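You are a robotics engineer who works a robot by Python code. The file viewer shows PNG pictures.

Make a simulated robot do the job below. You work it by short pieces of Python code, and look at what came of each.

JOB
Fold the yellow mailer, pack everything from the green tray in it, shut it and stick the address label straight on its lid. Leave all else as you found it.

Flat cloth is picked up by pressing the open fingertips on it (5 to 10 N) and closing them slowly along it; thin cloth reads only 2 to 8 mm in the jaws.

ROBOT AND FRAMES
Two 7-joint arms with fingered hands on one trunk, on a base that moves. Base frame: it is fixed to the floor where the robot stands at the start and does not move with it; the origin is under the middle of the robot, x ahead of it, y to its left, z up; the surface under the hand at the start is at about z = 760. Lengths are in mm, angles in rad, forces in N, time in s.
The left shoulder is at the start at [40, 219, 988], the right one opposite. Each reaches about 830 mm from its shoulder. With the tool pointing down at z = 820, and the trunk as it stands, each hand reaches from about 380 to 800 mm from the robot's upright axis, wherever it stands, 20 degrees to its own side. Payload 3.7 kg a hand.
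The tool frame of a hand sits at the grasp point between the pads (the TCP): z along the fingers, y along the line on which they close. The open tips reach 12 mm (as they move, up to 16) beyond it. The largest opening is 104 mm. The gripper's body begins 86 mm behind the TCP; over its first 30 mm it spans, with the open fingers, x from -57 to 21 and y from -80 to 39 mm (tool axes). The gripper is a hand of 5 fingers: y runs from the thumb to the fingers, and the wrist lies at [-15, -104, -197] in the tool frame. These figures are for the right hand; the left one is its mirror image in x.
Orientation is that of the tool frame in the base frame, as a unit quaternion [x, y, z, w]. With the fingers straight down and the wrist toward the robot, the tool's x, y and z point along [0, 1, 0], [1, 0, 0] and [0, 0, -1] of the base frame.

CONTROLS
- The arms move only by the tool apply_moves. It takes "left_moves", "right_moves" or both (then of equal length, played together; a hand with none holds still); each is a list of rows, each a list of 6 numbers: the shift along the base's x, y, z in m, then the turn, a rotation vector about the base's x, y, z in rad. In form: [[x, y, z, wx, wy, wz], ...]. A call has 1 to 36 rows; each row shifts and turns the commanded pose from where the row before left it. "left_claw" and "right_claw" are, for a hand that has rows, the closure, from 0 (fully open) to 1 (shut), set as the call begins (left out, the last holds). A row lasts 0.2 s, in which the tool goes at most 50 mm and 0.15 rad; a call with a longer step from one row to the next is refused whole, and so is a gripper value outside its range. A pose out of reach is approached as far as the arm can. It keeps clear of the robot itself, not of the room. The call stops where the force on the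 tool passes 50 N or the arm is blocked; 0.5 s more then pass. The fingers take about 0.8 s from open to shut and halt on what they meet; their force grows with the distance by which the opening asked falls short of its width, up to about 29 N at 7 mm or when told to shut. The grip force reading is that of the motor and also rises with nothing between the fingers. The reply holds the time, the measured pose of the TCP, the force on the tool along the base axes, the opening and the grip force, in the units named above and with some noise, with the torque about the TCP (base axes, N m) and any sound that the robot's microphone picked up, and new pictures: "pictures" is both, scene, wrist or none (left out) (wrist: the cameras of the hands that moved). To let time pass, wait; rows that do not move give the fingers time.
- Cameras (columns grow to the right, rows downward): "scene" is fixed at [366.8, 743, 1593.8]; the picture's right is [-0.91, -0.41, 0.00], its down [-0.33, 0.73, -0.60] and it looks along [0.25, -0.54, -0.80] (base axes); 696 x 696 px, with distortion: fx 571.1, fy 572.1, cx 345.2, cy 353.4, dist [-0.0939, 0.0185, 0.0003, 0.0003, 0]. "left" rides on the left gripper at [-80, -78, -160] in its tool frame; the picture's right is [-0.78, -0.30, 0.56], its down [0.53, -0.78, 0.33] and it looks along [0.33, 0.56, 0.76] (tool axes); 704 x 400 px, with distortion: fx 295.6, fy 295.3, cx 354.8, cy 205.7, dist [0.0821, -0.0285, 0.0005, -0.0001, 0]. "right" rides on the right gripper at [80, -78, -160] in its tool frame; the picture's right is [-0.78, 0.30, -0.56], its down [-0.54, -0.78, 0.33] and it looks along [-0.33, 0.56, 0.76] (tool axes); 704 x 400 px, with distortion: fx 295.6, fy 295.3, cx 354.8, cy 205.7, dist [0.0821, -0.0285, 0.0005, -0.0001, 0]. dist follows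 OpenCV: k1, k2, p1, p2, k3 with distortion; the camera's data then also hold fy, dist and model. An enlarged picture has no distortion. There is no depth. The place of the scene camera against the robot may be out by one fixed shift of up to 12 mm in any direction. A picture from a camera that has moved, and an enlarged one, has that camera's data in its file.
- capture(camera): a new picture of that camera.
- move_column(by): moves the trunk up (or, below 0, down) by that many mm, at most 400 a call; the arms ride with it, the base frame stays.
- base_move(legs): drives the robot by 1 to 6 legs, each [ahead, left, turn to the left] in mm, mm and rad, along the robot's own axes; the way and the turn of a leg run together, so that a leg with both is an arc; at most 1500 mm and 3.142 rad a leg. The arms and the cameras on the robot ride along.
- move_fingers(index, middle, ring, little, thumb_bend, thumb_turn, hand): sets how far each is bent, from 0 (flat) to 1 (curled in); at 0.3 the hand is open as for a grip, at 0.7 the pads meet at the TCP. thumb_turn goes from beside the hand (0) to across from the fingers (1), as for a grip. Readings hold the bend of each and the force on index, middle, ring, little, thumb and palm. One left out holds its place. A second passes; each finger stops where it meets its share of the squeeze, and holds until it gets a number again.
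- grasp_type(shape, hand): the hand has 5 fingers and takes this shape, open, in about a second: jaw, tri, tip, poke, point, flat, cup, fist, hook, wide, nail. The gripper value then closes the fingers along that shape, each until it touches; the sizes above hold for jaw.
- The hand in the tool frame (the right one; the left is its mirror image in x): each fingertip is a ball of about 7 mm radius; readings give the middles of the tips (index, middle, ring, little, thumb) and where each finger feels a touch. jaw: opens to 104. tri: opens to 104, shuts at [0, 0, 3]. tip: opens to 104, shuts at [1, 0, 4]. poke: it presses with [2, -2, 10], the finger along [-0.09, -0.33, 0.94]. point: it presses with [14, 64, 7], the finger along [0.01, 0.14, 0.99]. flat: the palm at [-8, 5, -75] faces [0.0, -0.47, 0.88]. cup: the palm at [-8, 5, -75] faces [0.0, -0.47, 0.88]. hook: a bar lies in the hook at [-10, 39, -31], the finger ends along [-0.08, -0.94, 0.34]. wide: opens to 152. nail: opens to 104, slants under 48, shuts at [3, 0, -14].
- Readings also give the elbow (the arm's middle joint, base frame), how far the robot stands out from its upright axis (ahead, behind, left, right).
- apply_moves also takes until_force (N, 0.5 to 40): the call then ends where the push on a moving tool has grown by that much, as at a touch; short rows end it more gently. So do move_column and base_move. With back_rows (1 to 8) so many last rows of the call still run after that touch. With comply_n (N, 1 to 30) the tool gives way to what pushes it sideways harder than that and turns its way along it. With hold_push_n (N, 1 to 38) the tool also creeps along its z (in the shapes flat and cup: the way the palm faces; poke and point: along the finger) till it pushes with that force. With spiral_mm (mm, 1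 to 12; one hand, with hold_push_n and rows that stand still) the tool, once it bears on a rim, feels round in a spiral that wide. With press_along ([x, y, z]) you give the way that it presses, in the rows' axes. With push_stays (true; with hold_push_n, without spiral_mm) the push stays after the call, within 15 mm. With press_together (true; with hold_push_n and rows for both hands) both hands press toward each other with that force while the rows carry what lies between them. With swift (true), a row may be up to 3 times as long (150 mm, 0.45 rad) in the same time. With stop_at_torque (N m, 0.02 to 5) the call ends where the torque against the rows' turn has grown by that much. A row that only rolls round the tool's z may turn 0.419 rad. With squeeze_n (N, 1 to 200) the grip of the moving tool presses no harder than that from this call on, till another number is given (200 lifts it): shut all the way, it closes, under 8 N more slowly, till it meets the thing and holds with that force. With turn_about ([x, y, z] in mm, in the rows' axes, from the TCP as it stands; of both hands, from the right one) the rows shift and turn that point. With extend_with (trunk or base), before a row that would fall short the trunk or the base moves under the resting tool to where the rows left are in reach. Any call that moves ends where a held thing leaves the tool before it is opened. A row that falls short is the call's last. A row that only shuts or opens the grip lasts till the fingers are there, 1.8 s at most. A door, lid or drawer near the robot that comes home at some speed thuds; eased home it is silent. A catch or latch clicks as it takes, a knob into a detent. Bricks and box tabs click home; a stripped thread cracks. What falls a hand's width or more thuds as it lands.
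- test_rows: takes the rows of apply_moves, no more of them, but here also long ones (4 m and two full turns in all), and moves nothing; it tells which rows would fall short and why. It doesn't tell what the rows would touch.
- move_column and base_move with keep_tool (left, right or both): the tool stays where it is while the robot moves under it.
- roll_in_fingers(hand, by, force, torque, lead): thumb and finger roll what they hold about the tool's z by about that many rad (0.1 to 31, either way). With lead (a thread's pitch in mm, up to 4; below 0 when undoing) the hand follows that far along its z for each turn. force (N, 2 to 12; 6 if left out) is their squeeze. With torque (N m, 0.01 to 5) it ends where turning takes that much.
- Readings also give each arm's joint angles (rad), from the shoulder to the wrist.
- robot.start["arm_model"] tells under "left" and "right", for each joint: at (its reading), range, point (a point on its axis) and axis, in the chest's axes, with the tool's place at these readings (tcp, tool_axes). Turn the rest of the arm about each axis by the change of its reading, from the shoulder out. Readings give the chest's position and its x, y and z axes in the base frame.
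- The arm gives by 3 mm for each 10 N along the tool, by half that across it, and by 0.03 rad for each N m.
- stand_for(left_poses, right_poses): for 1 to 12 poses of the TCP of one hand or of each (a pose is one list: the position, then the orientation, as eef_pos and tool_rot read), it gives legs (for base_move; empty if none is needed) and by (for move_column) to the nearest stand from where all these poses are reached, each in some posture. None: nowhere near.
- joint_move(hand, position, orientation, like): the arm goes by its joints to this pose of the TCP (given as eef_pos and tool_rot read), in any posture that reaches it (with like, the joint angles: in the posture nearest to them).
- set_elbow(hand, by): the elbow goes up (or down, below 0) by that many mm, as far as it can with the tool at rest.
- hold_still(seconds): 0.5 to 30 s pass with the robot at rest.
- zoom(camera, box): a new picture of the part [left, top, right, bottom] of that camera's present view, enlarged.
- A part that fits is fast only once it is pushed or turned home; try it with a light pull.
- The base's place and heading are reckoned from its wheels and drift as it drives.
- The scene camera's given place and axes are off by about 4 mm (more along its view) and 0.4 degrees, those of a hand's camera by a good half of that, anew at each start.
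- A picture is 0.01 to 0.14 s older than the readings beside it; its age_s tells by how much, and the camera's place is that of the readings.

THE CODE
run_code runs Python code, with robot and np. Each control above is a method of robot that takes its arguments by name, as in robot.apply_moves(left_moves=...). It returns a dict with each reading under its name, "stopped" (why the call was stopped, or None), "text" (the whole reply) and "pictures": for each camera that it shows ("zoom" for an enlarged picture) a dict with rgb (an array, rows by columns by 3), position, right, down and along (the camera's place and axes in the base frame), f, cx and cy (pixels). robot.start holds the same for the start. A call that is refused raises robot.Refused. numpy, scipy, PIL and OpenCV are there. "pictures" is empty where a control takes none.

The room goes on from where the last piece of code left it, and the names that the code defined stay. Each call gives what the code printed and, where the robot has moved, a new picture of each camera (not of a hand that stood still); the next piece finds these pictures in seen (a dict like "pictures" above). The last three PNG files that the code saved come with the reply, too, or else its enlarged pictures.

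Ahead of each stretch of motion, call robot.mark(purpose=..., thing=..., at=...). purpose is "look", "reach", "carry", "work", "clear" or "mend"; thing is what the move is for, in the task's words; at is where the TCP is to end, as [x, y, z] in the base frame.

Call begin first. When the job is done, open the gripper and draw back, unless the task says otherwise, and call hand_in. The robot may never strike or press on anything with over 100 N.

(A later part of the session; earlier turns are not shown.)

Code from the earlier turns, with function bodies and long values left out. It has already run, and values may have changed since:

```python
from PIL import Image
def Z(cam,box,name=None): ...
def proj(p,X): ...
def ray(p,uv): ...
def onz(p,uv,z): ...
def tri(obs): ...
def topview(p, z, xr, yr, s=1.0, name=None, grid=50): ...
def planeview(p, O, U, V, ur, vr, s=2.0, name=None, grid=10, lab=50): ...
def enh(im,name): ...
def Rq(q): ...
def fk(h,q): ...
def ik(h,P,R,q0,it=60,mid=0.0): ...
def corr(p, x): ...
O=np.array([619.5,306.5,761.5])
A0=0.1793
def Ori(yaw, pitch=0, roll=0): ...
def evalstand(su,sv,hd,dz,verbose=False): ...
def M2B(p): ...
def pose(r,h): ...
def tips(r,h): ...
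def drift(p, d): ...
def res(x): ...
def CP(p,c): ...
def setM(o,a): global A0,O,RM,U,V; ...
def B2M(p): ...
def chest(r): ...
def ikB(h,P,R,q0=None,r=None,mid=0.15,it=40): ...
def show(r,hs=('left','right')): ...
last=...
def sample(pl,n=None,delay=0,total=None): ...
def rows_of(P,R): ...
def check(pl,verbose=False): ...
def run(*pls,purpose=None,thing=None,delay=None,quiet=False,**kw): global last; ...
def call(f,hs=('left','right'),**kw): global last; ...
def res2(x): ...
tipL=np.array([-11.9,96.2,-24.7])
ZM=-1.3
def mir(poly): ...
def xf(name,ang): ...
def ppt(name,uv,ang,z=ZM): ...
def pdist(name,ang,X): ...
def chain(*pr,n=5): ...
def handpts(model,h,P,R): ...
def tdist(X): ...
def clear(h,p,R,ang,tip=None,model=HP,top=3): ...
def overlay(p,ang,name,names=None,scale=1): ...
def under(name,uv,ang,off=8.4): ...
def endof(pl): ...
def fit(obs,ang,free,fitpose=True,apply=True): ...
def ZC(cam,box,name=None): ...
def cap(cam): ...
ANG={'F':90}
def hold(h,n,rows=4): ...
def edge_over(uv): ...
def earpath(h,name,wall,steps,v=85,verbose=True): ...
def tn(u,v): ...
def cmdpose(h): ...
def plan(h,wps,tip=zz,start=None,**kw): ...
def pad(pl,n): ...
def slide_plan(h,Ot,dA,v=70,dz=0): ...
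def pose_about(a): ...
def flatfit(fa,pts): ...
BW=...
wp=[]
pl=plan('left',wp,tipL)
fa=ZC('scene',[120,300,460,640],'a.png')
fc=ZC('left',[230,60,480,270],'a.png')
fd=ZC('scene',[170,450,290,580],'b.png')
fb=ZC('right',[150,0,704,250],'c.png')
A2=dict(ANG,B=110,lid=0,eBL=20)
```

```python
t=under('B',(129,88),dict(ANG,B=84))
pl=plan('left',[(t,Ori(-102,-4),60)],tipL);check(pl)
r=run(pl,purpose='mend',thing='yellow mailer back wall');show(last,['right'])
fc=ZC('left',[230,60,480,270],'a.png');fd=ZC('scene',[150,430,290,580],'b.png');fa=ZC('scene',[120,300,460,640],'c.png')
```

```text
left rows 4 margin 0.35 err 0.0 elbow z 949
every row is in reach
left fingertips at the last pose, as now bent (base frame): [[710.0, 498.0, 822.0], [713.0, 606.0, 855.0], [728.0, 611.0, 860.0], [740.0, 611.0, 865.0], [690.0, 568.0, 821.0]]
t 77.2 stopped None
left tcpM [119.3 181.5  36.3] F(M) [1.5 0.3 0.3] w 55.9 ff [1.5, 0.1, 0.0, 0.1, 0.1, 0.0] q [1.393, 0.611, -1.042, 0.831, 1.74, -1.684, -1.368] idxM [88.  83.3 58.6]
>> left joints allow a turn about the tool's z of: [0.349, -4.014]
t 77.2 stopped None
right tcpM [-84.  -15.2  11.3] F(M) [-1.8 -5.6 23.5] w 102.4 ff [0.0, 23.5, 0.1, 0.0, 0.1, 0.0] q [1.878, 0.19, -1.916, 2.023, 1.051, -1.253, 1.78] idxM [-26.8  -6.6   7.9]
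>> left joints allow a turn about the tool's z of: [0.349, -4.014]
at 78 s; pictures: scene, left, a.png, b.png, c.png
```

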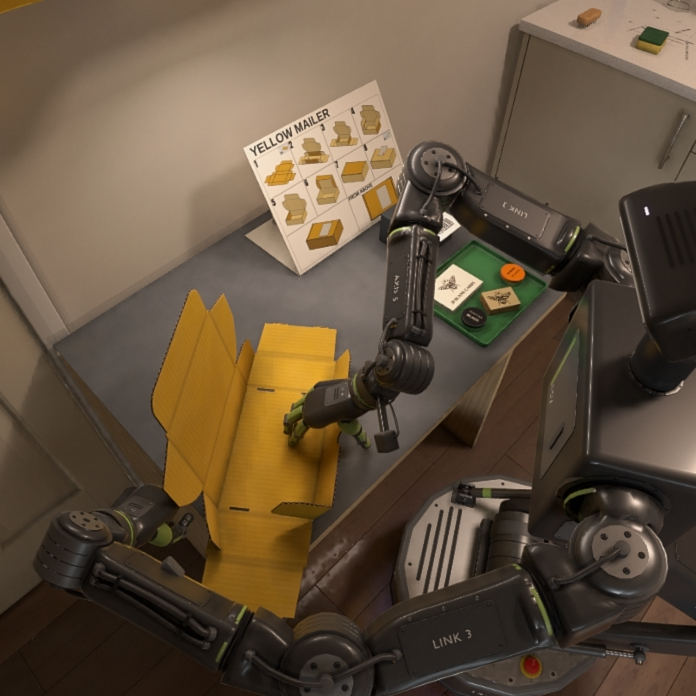

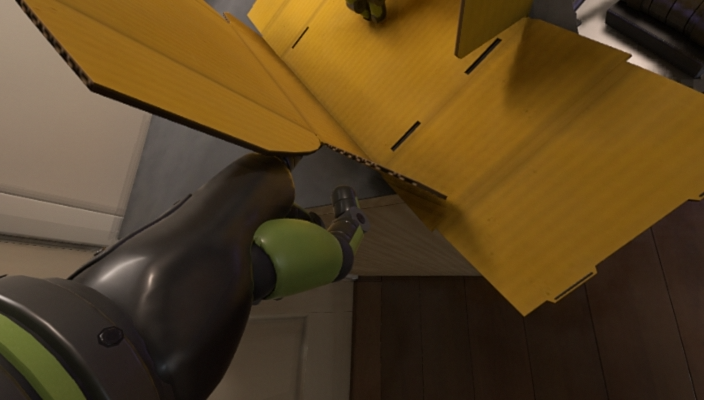

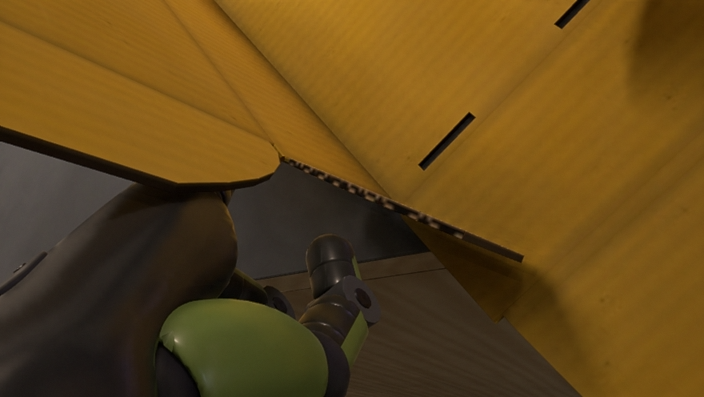

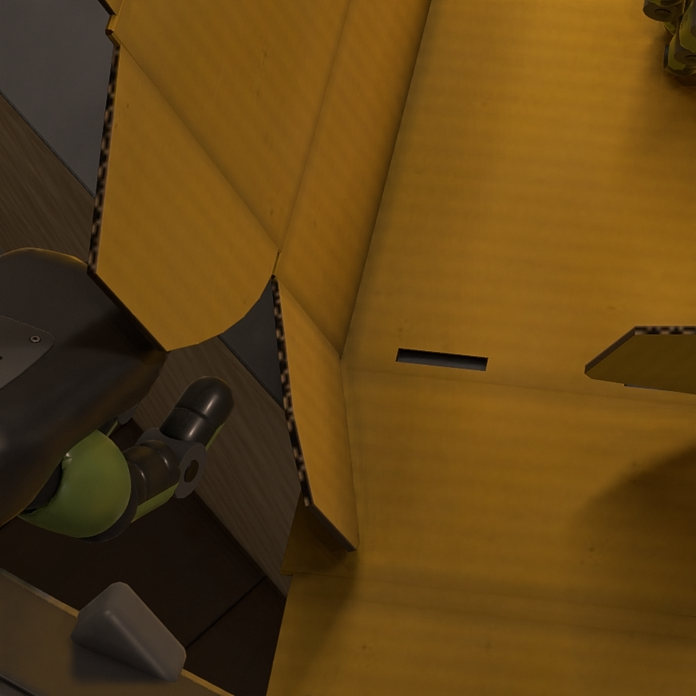

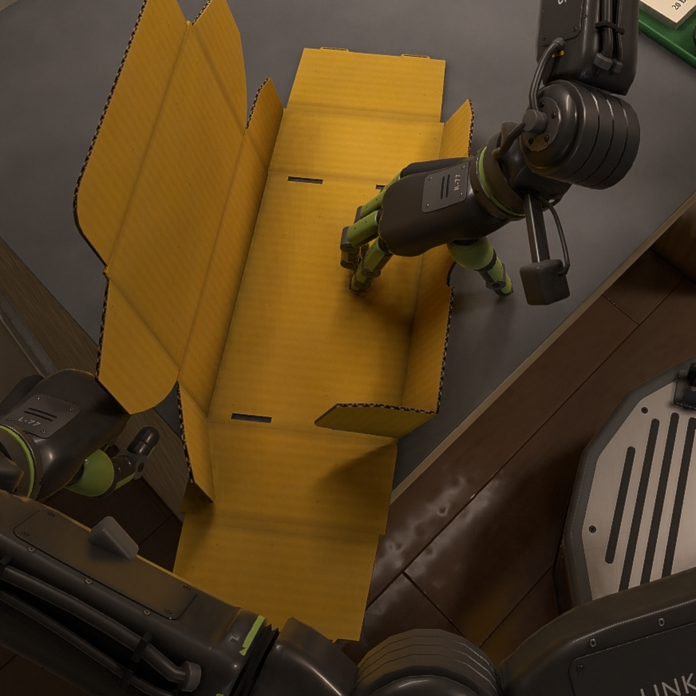

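```python
flatfit(fa,dict(sBL=(251,417.5),sBR=(305,180),wFR=(445,61),wBR=(305,48)))
A2=dict(ANG,B=84,lid=0,eBL=20,dL=0)
fit([(fc,'B',(142.3,112.4),ZM,(281,158)),(fc,'eBL',(124.2,181.8),ZM,(461,236)),(fc,'eBL',(81.5,181.8),ZM,(522,259)),(fd,'eBL',(124.2,181.8),ZM,(308,503)),(fd,'eBL',(81.5,181.8),ZM,(353,549)),(fd,'B',(142.3,112.4),ZM,(274,277)),(fa,'eBR',(124.2,-181.8),ZM,(268,78)),(fd,'lid',(286.6,105.1),ZM,(111,15)),(fd,'dL',(260,163.4),ZM,(90,270)),(fd,'dL',(206,163.4),ZM,(166,351))],A2,['B','eBL','lid','dL'],False,True)
overlay(fa,A2,'a.png');overlay(fd,A2,'b.png');print(B2M(last['left_elbow']),last['left_touch'])
```

```text
shift(M) [-0.2  0.3  0. ] turn deg -0.08 {} res mm [ 0.1 -0.9  0.1 -0.2  0.6  0.3 -0.8  1. ]
shift(M) [0. 0. 0.] turn deg 0.0 {'B': 80.7, 'eBL': 18.9, 'lid': 2.7, 'dL': 3.7} res mm [ 2.3 -2.7  2.4 -1.7  2.  -1.1 -2.6 -0.5 -2.3 -0.6 -2.6 -1.2 -0.9 -0.7 -0.6  5.   1.   0.5 -1.  -0.5]
[-127.1  336.6  188.1] [[-15.6, 100.8, -31.5], None, None, None, None]
at 78 s; pictures: a.png, b.png
```

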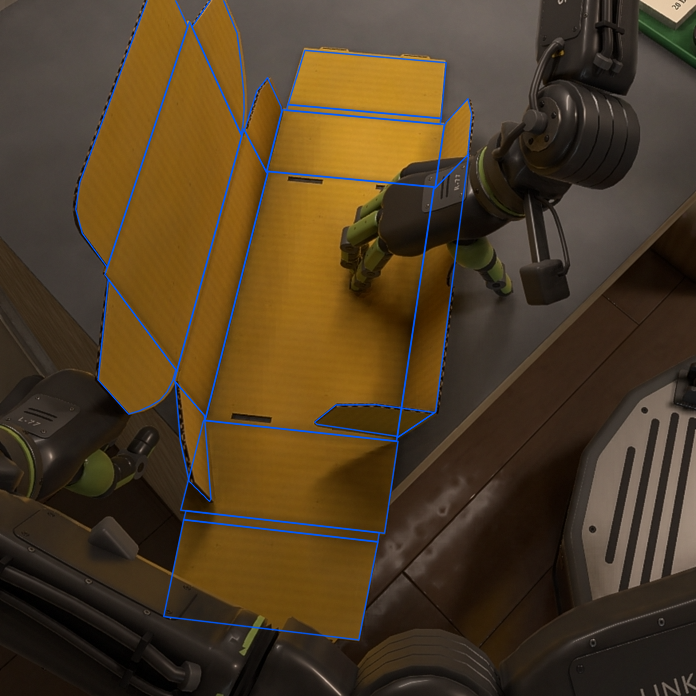

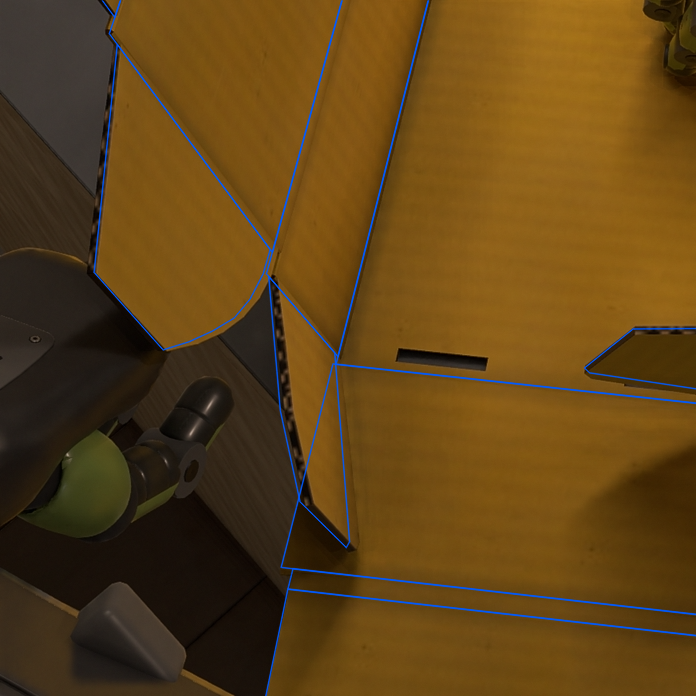

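```python
wp=[(under('B',(126,86),dict(ANG,B=a)),Ori(-103,p),55) for a,p in ((100,-8),(115,-14),(130,-19))]
pl=plan('left',wp,tipL);check(pl)
r=run(pl,purpose='work',thing='yellow mailer back wall');show(last,['right']);print(last['left_fingertips'][0])
fc=ZC('left',[230,60,480,270],'a.png');fb=cap('right');Image.fromarray(fb['rgb']).save('b.png');fa=ZC('scene',[120,300,460,640],'c.png')
```

```text
left rows 5 margin 0.32 err 0.0 elbow z 958
every row is in reach
left fingertips at the last pose, as now bent (base frame): [[667.0, 488.0, 810.0], [679.0, 577.0, 871.0], [693.0, 580.0, 877.0], [706.0, 579.0, 881.0], [654.0, 546.0, 831.0]]
t 79.3 stopped None
left tcpM [ 83.6 177.4  54.6] F(M) [9.8 4.  4.3] w 55.9 ff [10.0, 0.1, 0.1, 0.0, 0.0, 0.0] q [1.429, 0.723, -1.133, 1.196, 1.702, -1.66, -1.114] idxM [60.8 76.8 59.4]
>> left joints allow a turn about the tool's z of: [1.396, -4.189]
t 79.3 stopped None
right tcpM [-83.  -15.1  13.6] F(M) [-1.4 -6.  27. ] w 102.4 ff [0.1, 27.5, 0.0, 0.1, 0.1, 0.1] q [1.887, 0.192, -1.911, 2.026, 1.052, -1.257, 1.78] idxM [-25.8  -6.6  10.8]
>> left joints allow a turn about the tool's z of: [1.396, -4.189]
[-2.5, 99.0, -29.4]
at 79 s; pictures: scene, left, a.png, b.png, c.png
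```

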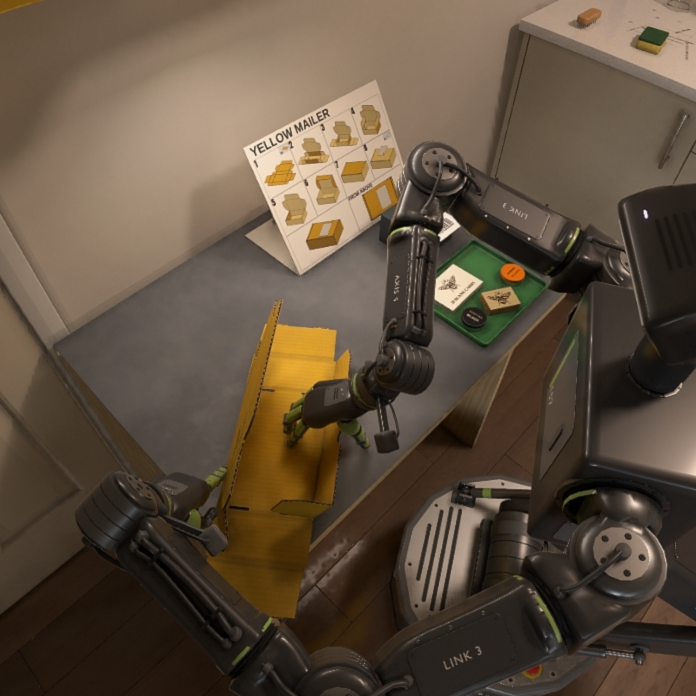

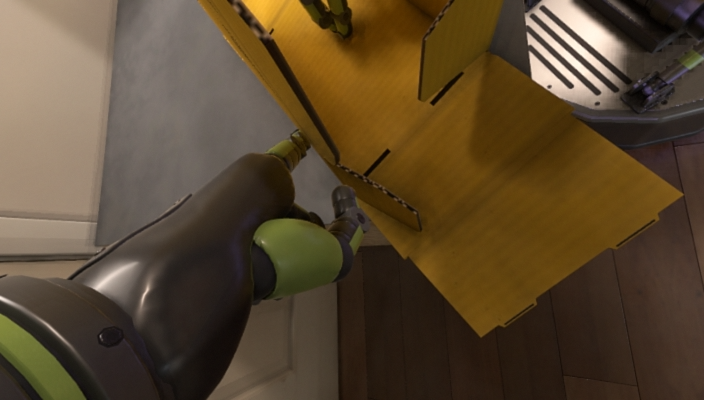

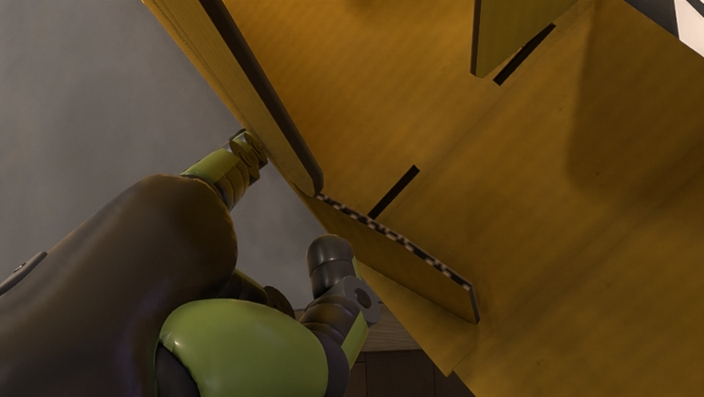

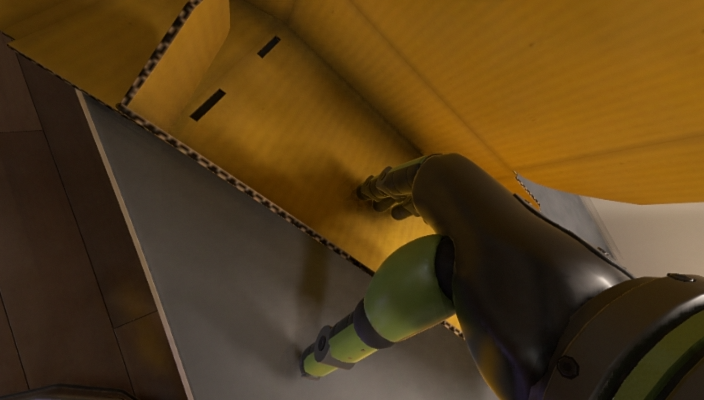

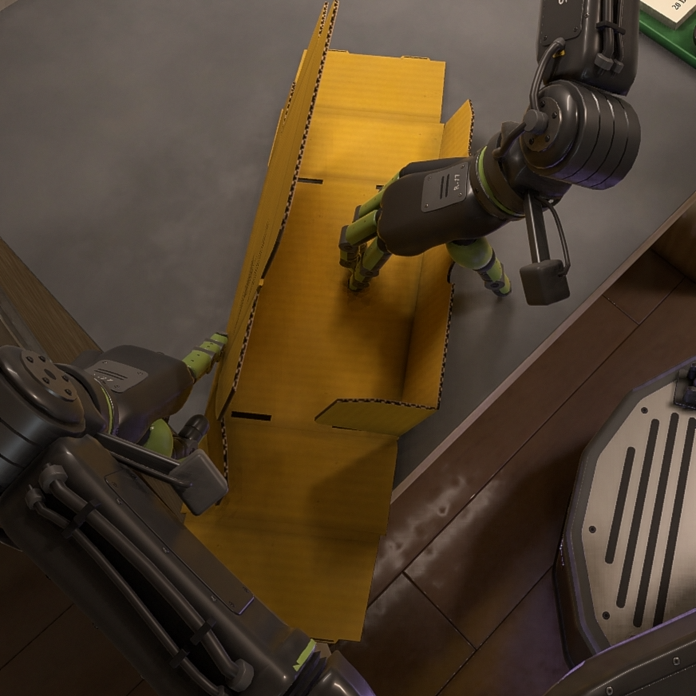

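```python
wp=[(under('B',(124,84),dict(ANG,B=a)),Ori(-104,p),45) for a,p in ((141,-22),(152,-25))]
print([w[0] for w in wp])
pl=plan('left',wp,tipL);check(pl)
r=run(pl,purpose='work',thing='yellow mailer back wall');show(last,['right']);print(last['left_fingertips'][0])
fc=ZC('left',[230,60,480,270],'a.png');fb=cap('right');Image.fromarray(fb['rgb']).save('b.png');fa=ZC('scene',[120,300,460,640],'c.png')
```

```text
[array([41. , 84. , 36.5]), array([34.4, 84. , 29.4])]
left rows 3 margin 0.34 err 0.0 elbow z 962
every row is in reach
left fingertips at the last pose, as now bent (base frame): [[663.0, 479.0, 795.0], [669.0, 564.0, 865.0], [684.0, 566.0, 871.0], [696.0, 564.0, 875.0], [642.0, 541.0, 821.0]]
t 80.4 stopped None
left tcpM [ 74.4 176.6  56.5] F(M) [12.7  4.  12.5] w 63.1 ff [17.6, 0.0, 0.0, 0.0, 0.0, 0.0] q [1.459, 0.71, -1.185, 1.288, 1.607, -1.696, -1.016] idxM [58.  67.3 52.1]
>> left joints allow a turn about the tool's z of: [1.745, -4.014]
t 80.4 stopped None
right tcpM [-83.3 -15.6  15.3] F(M) [-1.8 -5.3 24.4] w 101.8 ff [0.0, 25.2, 0.0, 0.1, 0.1, 0.0] q [1.888, 0.195, -1.909, 2.025, 1.058, -1.253, 1.772] idxM [-26.   -6.9  12.4]
>> left joints allow a turn about the tool's z of: [1.745, -4.014]
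[5.3, 103.8, -38.0]
at 80 s; pictures: scene, left, a.png, b.png, c.png
```

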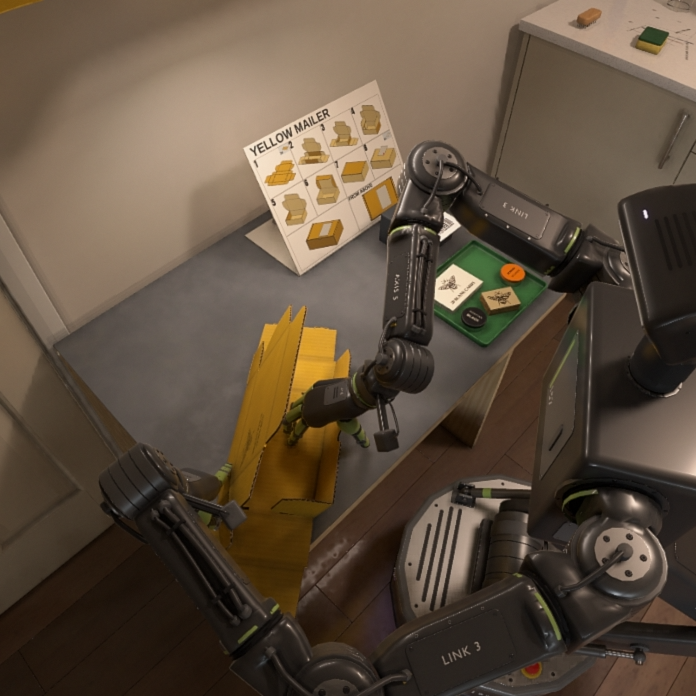

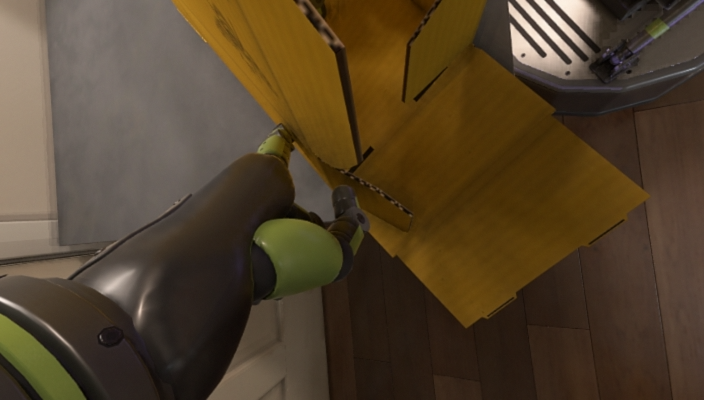

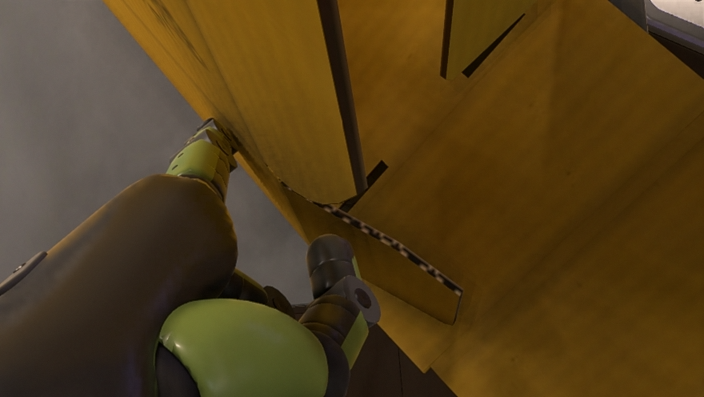

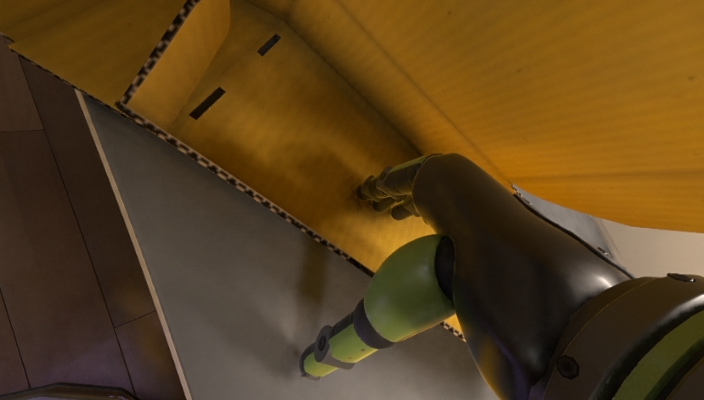

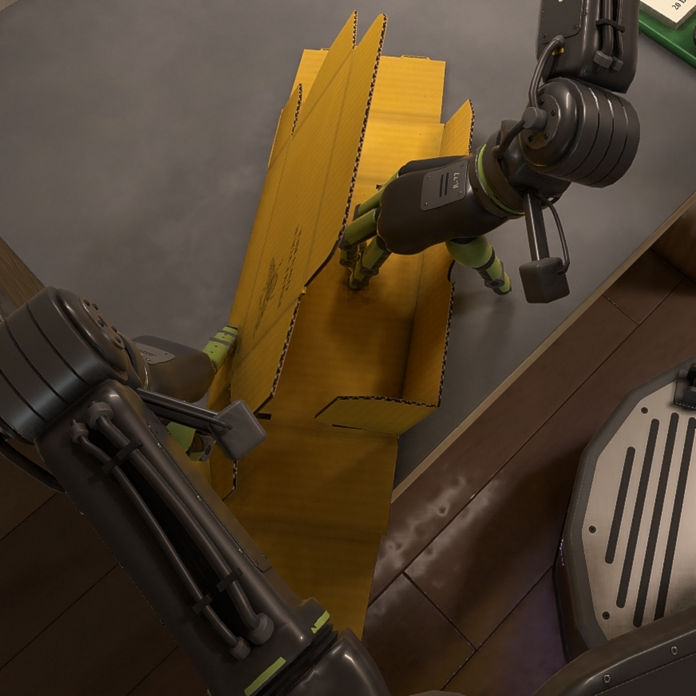

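```python
wp=[(under('B',(127,v_),dict(ANG,B=a)),Ori(y,p),50) for a,v_,y,p in ((120,86,-102,-15),(95,88,-100,-6),(72,90,-96,2),(52,94,-90,7))]
pl=plan('left',wp,tipL);check(pl)
r=run(pl,purpose='mend',thing='yellow mailer back wall');show(last,['right']);print(last['left_fingertips'][0])
fa=ZC('scene',[80,270,440,630],'a.png');fb=cap('right');Image.fromarray(fb['rgb']).save('b.png')
```

```text
left rows 10 margin 0.31 err 0.0 elbow z 926
every row is in reach
left fingertips at the last pose, as now bent (base frame): [[743.0, 517.0, 811.0], [712.0, 625.0, 818.0], [725.0, 633.0, 823.0], [737.0, 637.0, 828.0], [699.0, 577.0, 791.0]]
t 83.7 stopped None
left tcpM [126.8 185.3   0.3] F(M) [0.3 0.4 0.1] w 50.9 ff [0.0, 0.1, 0.0, 0.0, 0.1, 0.3] q [1.25, 0.696, -0.965, 0.871, 1.855, -1.496, -1.309] idxM [113.6  92.3  34.5]
>> left joints allow a turn about the tool's z of: [0.349, -3.84]
t 83.7 stopped None
right tcpM [-88.5 -12.9  10.8] F(M) [-9.  -0.5 23.2] w 102.1 ff [0.0, 23.7, 0.0, 0.0, 0.1, 0.0] q [1.881, 0.192, -1.909, 2.028, 1.058, -1.246, 1.77] idxM [-31.4  -3.5   7.3]
>> left joints allow a turn about the tool's z of: [0.349, -3.84]
[-12.3, 96.3, -23.8]
at 84 s; pictures: scene, right, left, a.png, b.png
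```

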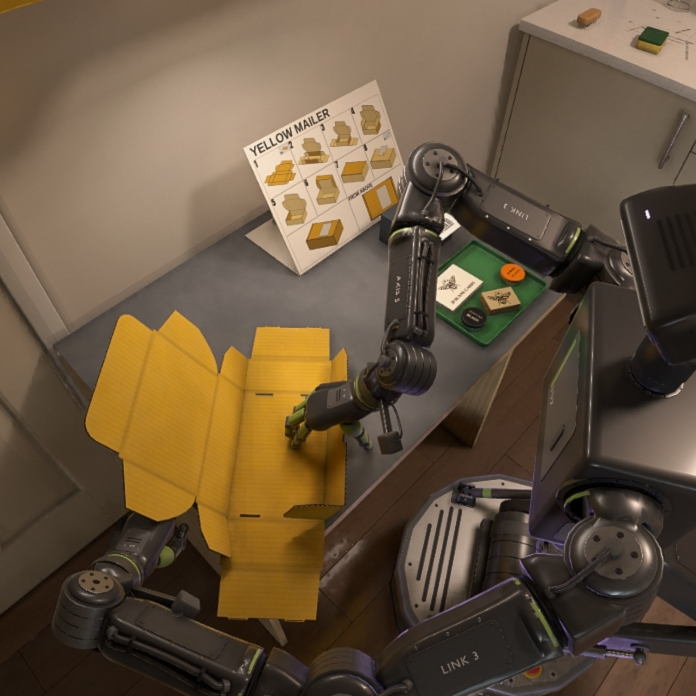

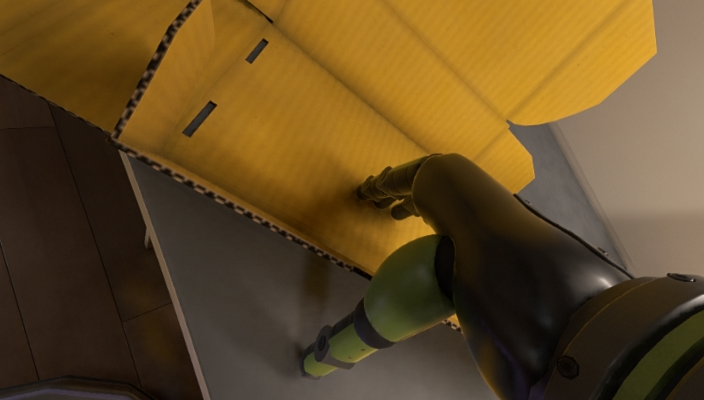

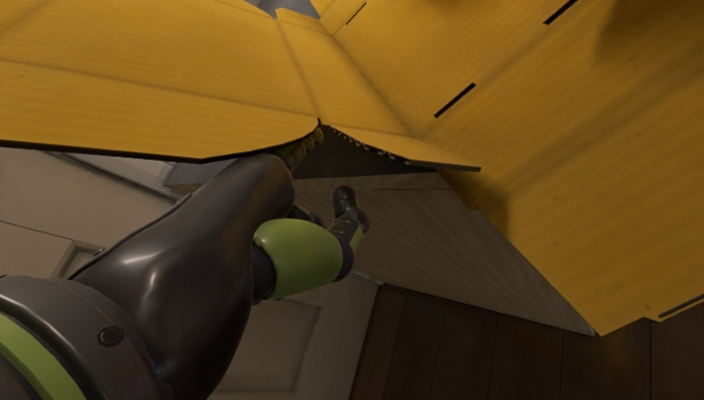

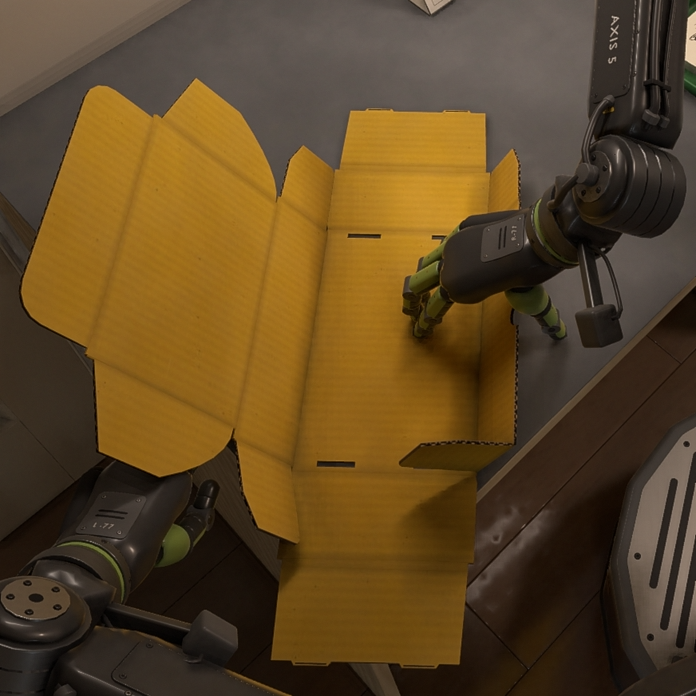

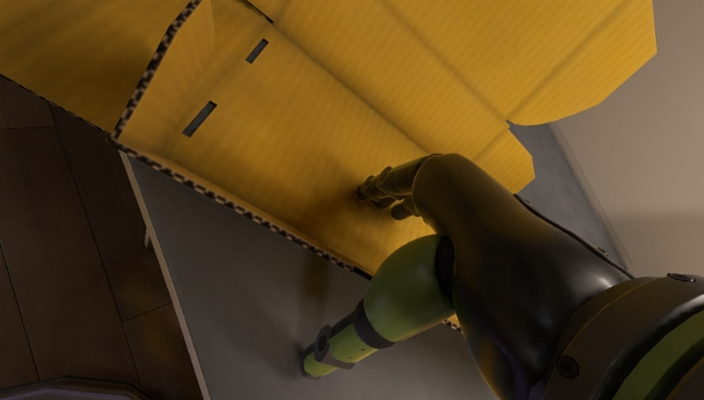

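```python
flatfit(fa,dict(sBL=(336,464),sBR=(364,236),wFR=(485,114),wBR=(351,111),wBL=(272,659),wFL=(459,665)))
ANG.update(B=55,lid=0,eBL=20,dL=3)
fit([(fa,'B',(142.3,112.4),ZM,(233,441)),(fa,'eBR',(124.2,-181.8),ZM,(303,146)),(fa,'eBL',(124.2,181.8),ZM,(257,527)),(fa,'eBL',(81.5,181.8),ZM,(297,542)),(fa,'lid',(286.6,105.1),ZM,(87,354)),(fa,'dL',(260,163.4),ZM,(98,451)),(fa,'dL',(206,163.4),ZM,(160,476)),(fa,'dR',(260,-163.4),ZM,(196,79)),(fa,'F',(-142,112.4),ZM,(513,444)),(fa,'eFL',(-124.2,181.8),ZM,(420,445))],ANG,['B','eBL','lid','dL','F','eFL'],False,True)
overlay(fa,ANG,'a.png');show(last);print(O,np.degrees(A0))
print('wing',[edge_over((u,256)) for u in (-68,0,68)],'base',edge_over((74,115)),edge_over((-74,115)))
```

```text
shift(M) [-9.   6.3  0. ] turn deg 5.04 {} res mm [ 0.  -0.8  0.2 -0.   0.5  1.3 -0.5  1.8 -0.5 -0.1  0.3 -1.4]
shift(M) [0. 0. 0.] turn deg 0.0 {'B': 57.9, 'eBL': 19.6, 'lid': 1.3, 'dL': 2.5, 'F': 63.5, 'eFL': 82.7} res mm [-0.1 -1.7 -0.8 -0.2  0.5 -0.1 -0.3  0.5  0.5  1.1  0.7  0.1 -0.4  0.7 -0.8 -0.8  0.2 -0.7 -0.   0. ]
t 83.7 stopped None
left tcpM [151.  166.4   0.3] F(M) [0.4 0.4 0.1] w 50.9 ff [0.0, 0.1, 0.0, 0.0, 0.1, 0.3] q [1.25, 0.696, -0.965, 0.871, 1.855, -1.496, -1.309] idxM [129.7  74.9  34.5]
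right tcpM [-80.9 -12.1  10.8] F(M) [-9.1  0.2 23.2] w 102.1 ff [0.0, 23.7, 0.0, 0.0, 0.1, 0.0] q [1.881, 0.192, -1.909, 2.028, 1.058, -1.246, 1.77] idxM [-23.2  -7.8   7.3]
>> left joints allow a turn about the tool's z of: [0.349, -3.84]
[636.8 395.4 762.6] 23.613245809645303
wing [(81.1, -19.5), (31.6, 27.1), (-17.8, 73.8)] base (-118.9, -24.7) (-11.2, -126.2)
at 84 s; pictures: a.png
```

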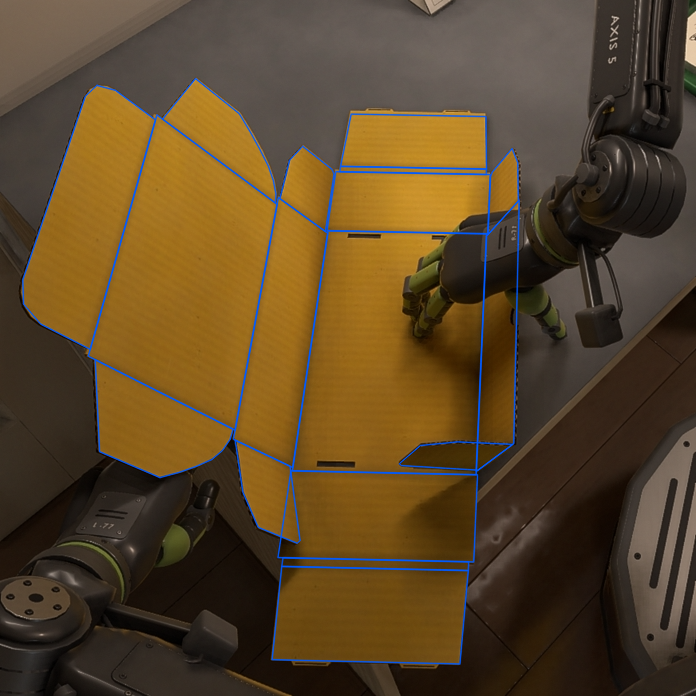

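```python
wp=[]
for b,l,r_,y,p in ((66,0,-8,-97,4),(80,6,25,-99,0),(87,18,60,-100,-2),(92,32,78,-100,-4),(97,47,80,-98,-6)):
    A2=dict(ANG,B=b,lid=l);t=under('lid' if r_>0 else 'B',(142.3+r_,86),A2);clear('left',t,Ori(y,p),A2);wp.append((t,Ori(y,p),85))
pl=plan('left',wp,tipL);check(pl)
r=run(pl,purpose='work',thing='yellow mailer lid crease');show(last,['right']);print(last['left_fingertips'][0])
fa=ZC('scene',[120,270,480,630],'a.png');overlay(fa,A2,'b.png');fc=cap('left');overlay(fc,A2,'c.png',scale=1.5)
```

```text
[106.4  86.   50.1]  | index: dL -9 lid -4 B -2 | rest: dL -8 eBL 14 B 31
[96.2 86.  90. ]  | index: lid 0 dL 2 B 18 | rest: dL 6 eBL 29 lid 38
[ 70.4  86.  126.7]  | index: lid 0 dL 6 B 52 | rest: dL 7 lid 39 tuck 57
[ 35.3  86.  136. ]  | index: lid 0 dL 9 tuck 47 | rest: dL 8 lid 39 tuck 62
[  6.2  86.  120. ]  | index: lid 0 dL 10 tuck 52 | rest: dL 9 lid 40 eFL 66
left rows 12 margin 0.35 err 0.0 elbow z 917
every row is in reach
left fingertips at the last pose, as now bent (base frame): [[607.0, 477.0, 881.0], [602.0, 578.0, 926.0], [616.0, 585.0, 931.0], [628.0, 586.0, 936.0], [584.0, 538.0, 891.0]]
t 86.6 stopped None
left tcpM [ 30.  180.9 106.7] F(M) [ 1.3 -1.2  4.4] w 49.4 ff [3.9, 0.0, 0.1, 0.1, 0.1, 0.0] q [1.374, 0.974, -0.995, 1.578, 1.873, -1.616, -0.794] idxM [  5.8  87.6 119.3]
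>> left joints allow a turn about the tool's z of: [2.094, -3.84]
t 86.6 stopped None
right tcpM [-79.2 -12.2  14.4] F(M) [-4.1  0.4 24.4] w 102.1 ff [0.1, 24.6, 0.0, 0.1, 0.0, 0.1] q [1.881, 0.195, -1.909, 2.03, 1.049, -1.244, 1.77] idxM [-21.5  -7.8  11.2]
>> left joints allow a turn about the tool's z of: [2.094, -3.84]
[-11.7, 93.9, -22.0]
at 87 s; pictures: scene, left, a.png, b.png, c.png
```

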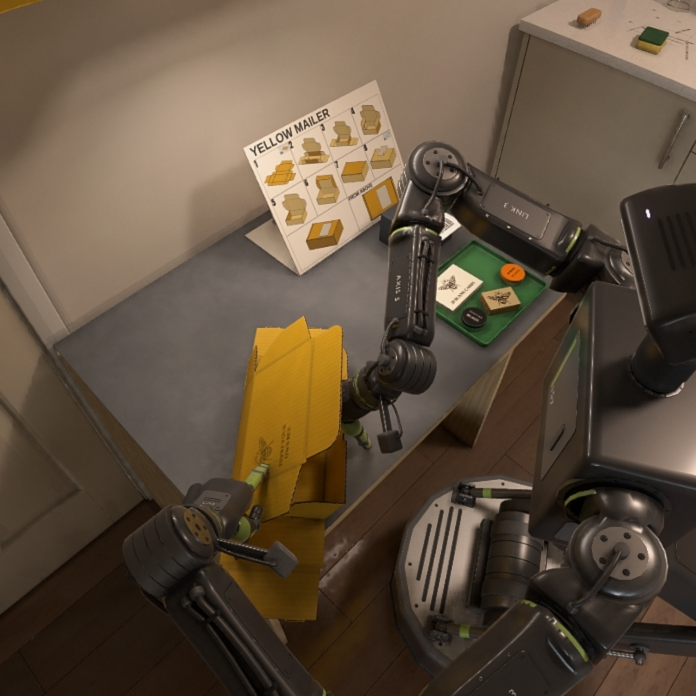

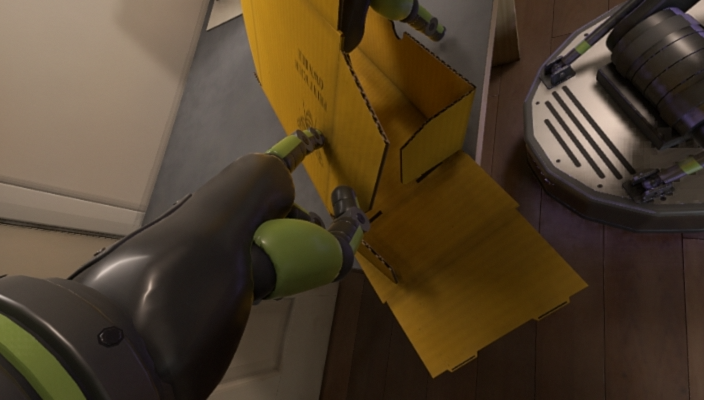

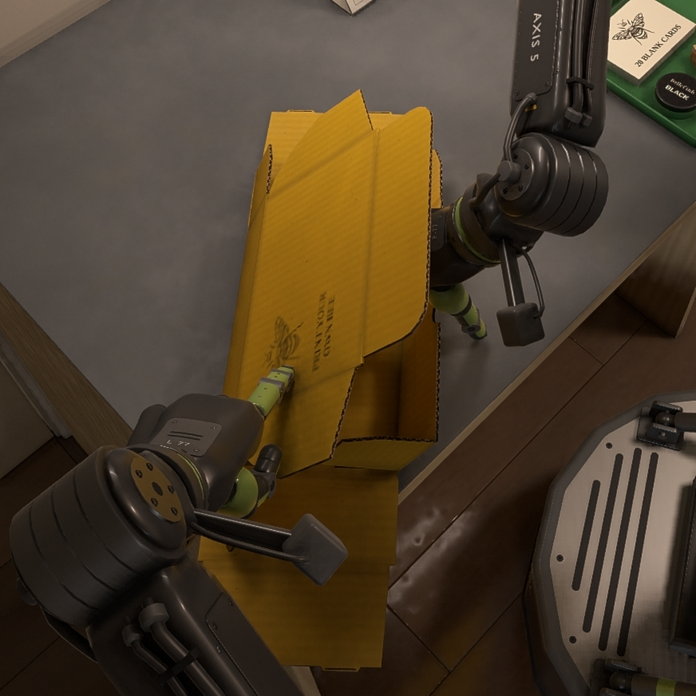

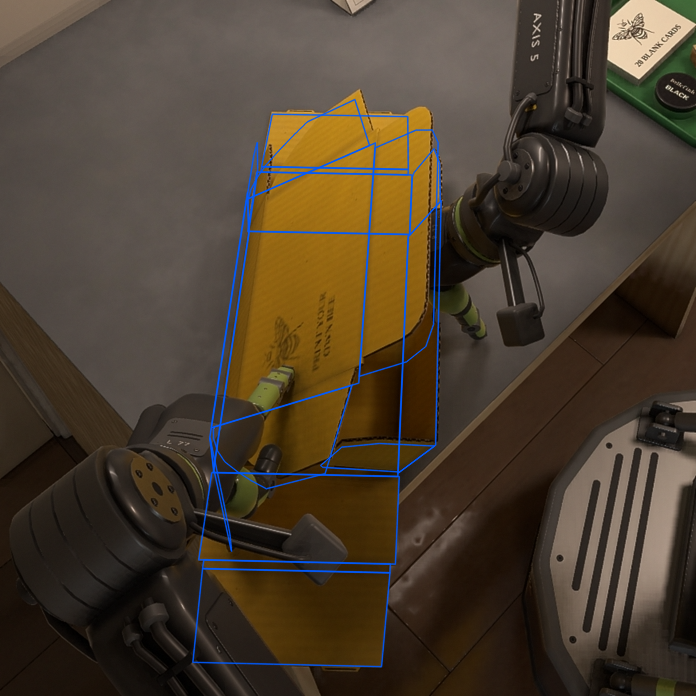

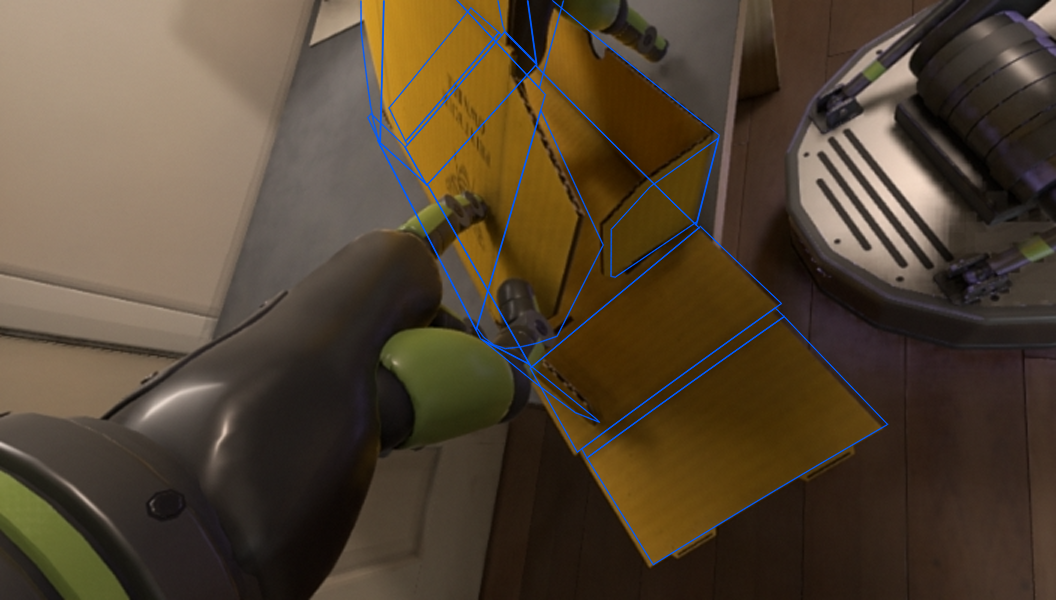

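```python
A2=dict(ANG,B=112,lid=22,dR=0,tuck=0)
fit([(fa,'eBR',(124.2,-181.8),ZM,(270,146)),(fa,'lid',(286.6,105.1),ZM,(361,365)),(fa,'dL',(260,163.4),ZM,(332,457)),(fa,'dR',(260,-163.4),ZM,(360,90)),(fa,'lid',(286.6,-105.1),ZM,(380,130)),(fc,'dL',(260,163.4),ZM,(388,143)),(fc,'dL',(206,163.4),ZM,(371,210))],A2,['B','lid','dL'],False,True)
overlay(fa,A2,'b.png')
```

```text
shift(M) [0. 0. 0.] turn deg 0.0 {'B': 115.8, 'lid': 16.9, 'dL': -4.4} res mm [ 3.9 -0.7 -0.1  5.8 -4.9  4.9  0.6  0.8 -2.1  1.   1.5  3.2  2.1  2. ]
at 87 s; pictures: b.png
```

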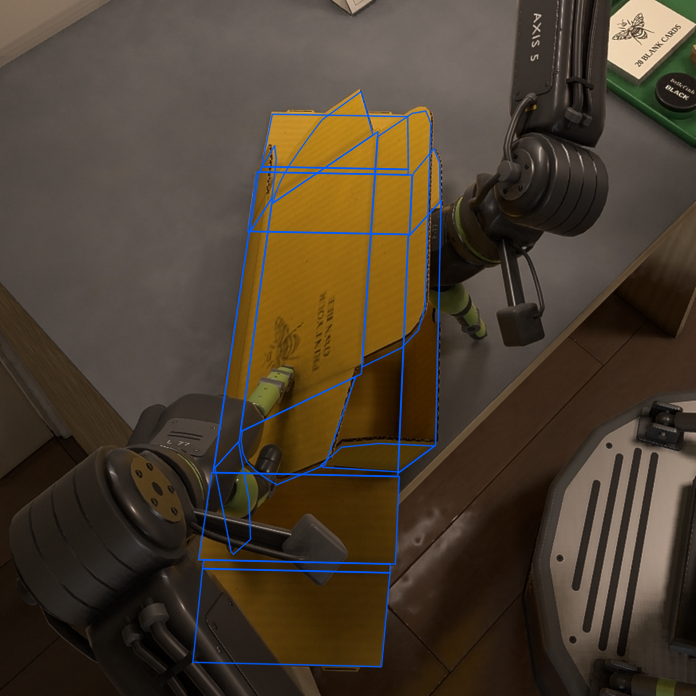

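```python
A2=dict(ANG,B=109,lid=37);t=under('lid',(142.3+78,86),A2);print(t)
pl=plan('left',[(t,Ori(-98,-8),45)],tipL);check(pl)
r=run(pl,purpose='work',thing='yellow mailer lid crease');show(last,['right']);print(last['left_fingertips'][0])
fa=ZC('scene',[120,270,480,630],'a.png');overlay(fa,A2,'b.png');fc=cap('left');overlay(fc,A2,'c.png',scale=1.5)
```

```text
[ -7.8  86.  113.6]
left rows 2 margin 0.4 err 0.0 elbow z 964
every row is in reach
left fingertips at the last pose, as now bent (base frame): [[594.0, 474.0, 873.0], [590.0, 571.0, 923.0], [604.0, 577.0, 928.0], [616.0, 579.0, 933.0], [572.0, 532.0, 887.0]]
t 87.5 stopped None
left tcpM [ 16.9 180.7 103. ] F(M) [ 3.6 -0.4  1.7] w 52.7 ff [3.6, 0.0, 0.1, 0.0, 0.0, 0.1] q [1.37, 0.991, -1.0, 1.653, 1.854, -1.618, -0.737] idxM [-11.1  83.2 116.5]
>> left joints allow a turn about the tool's z of: [2.269, -3.665]
t 87.5 stopped None
right tcpM [-78.7 -11.2  14.5] F(M) [-4.1  0.1 26.2] w 102.1 ff [0.1, 25.8, 0.0, 0.1, 0.0, 0.1] q [1.883, 0.197, -1.909, 2.03, 1.049, -1.244, 1.77] idxM [-20.9  -6.8  11.5]
>> left joints allow a turn about the tool's z of: [2.269, -3.665]
[-15.1, 97.5, -27.1]
at 88 s; pictures: scene, left, a.png, b.png, c.png
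```

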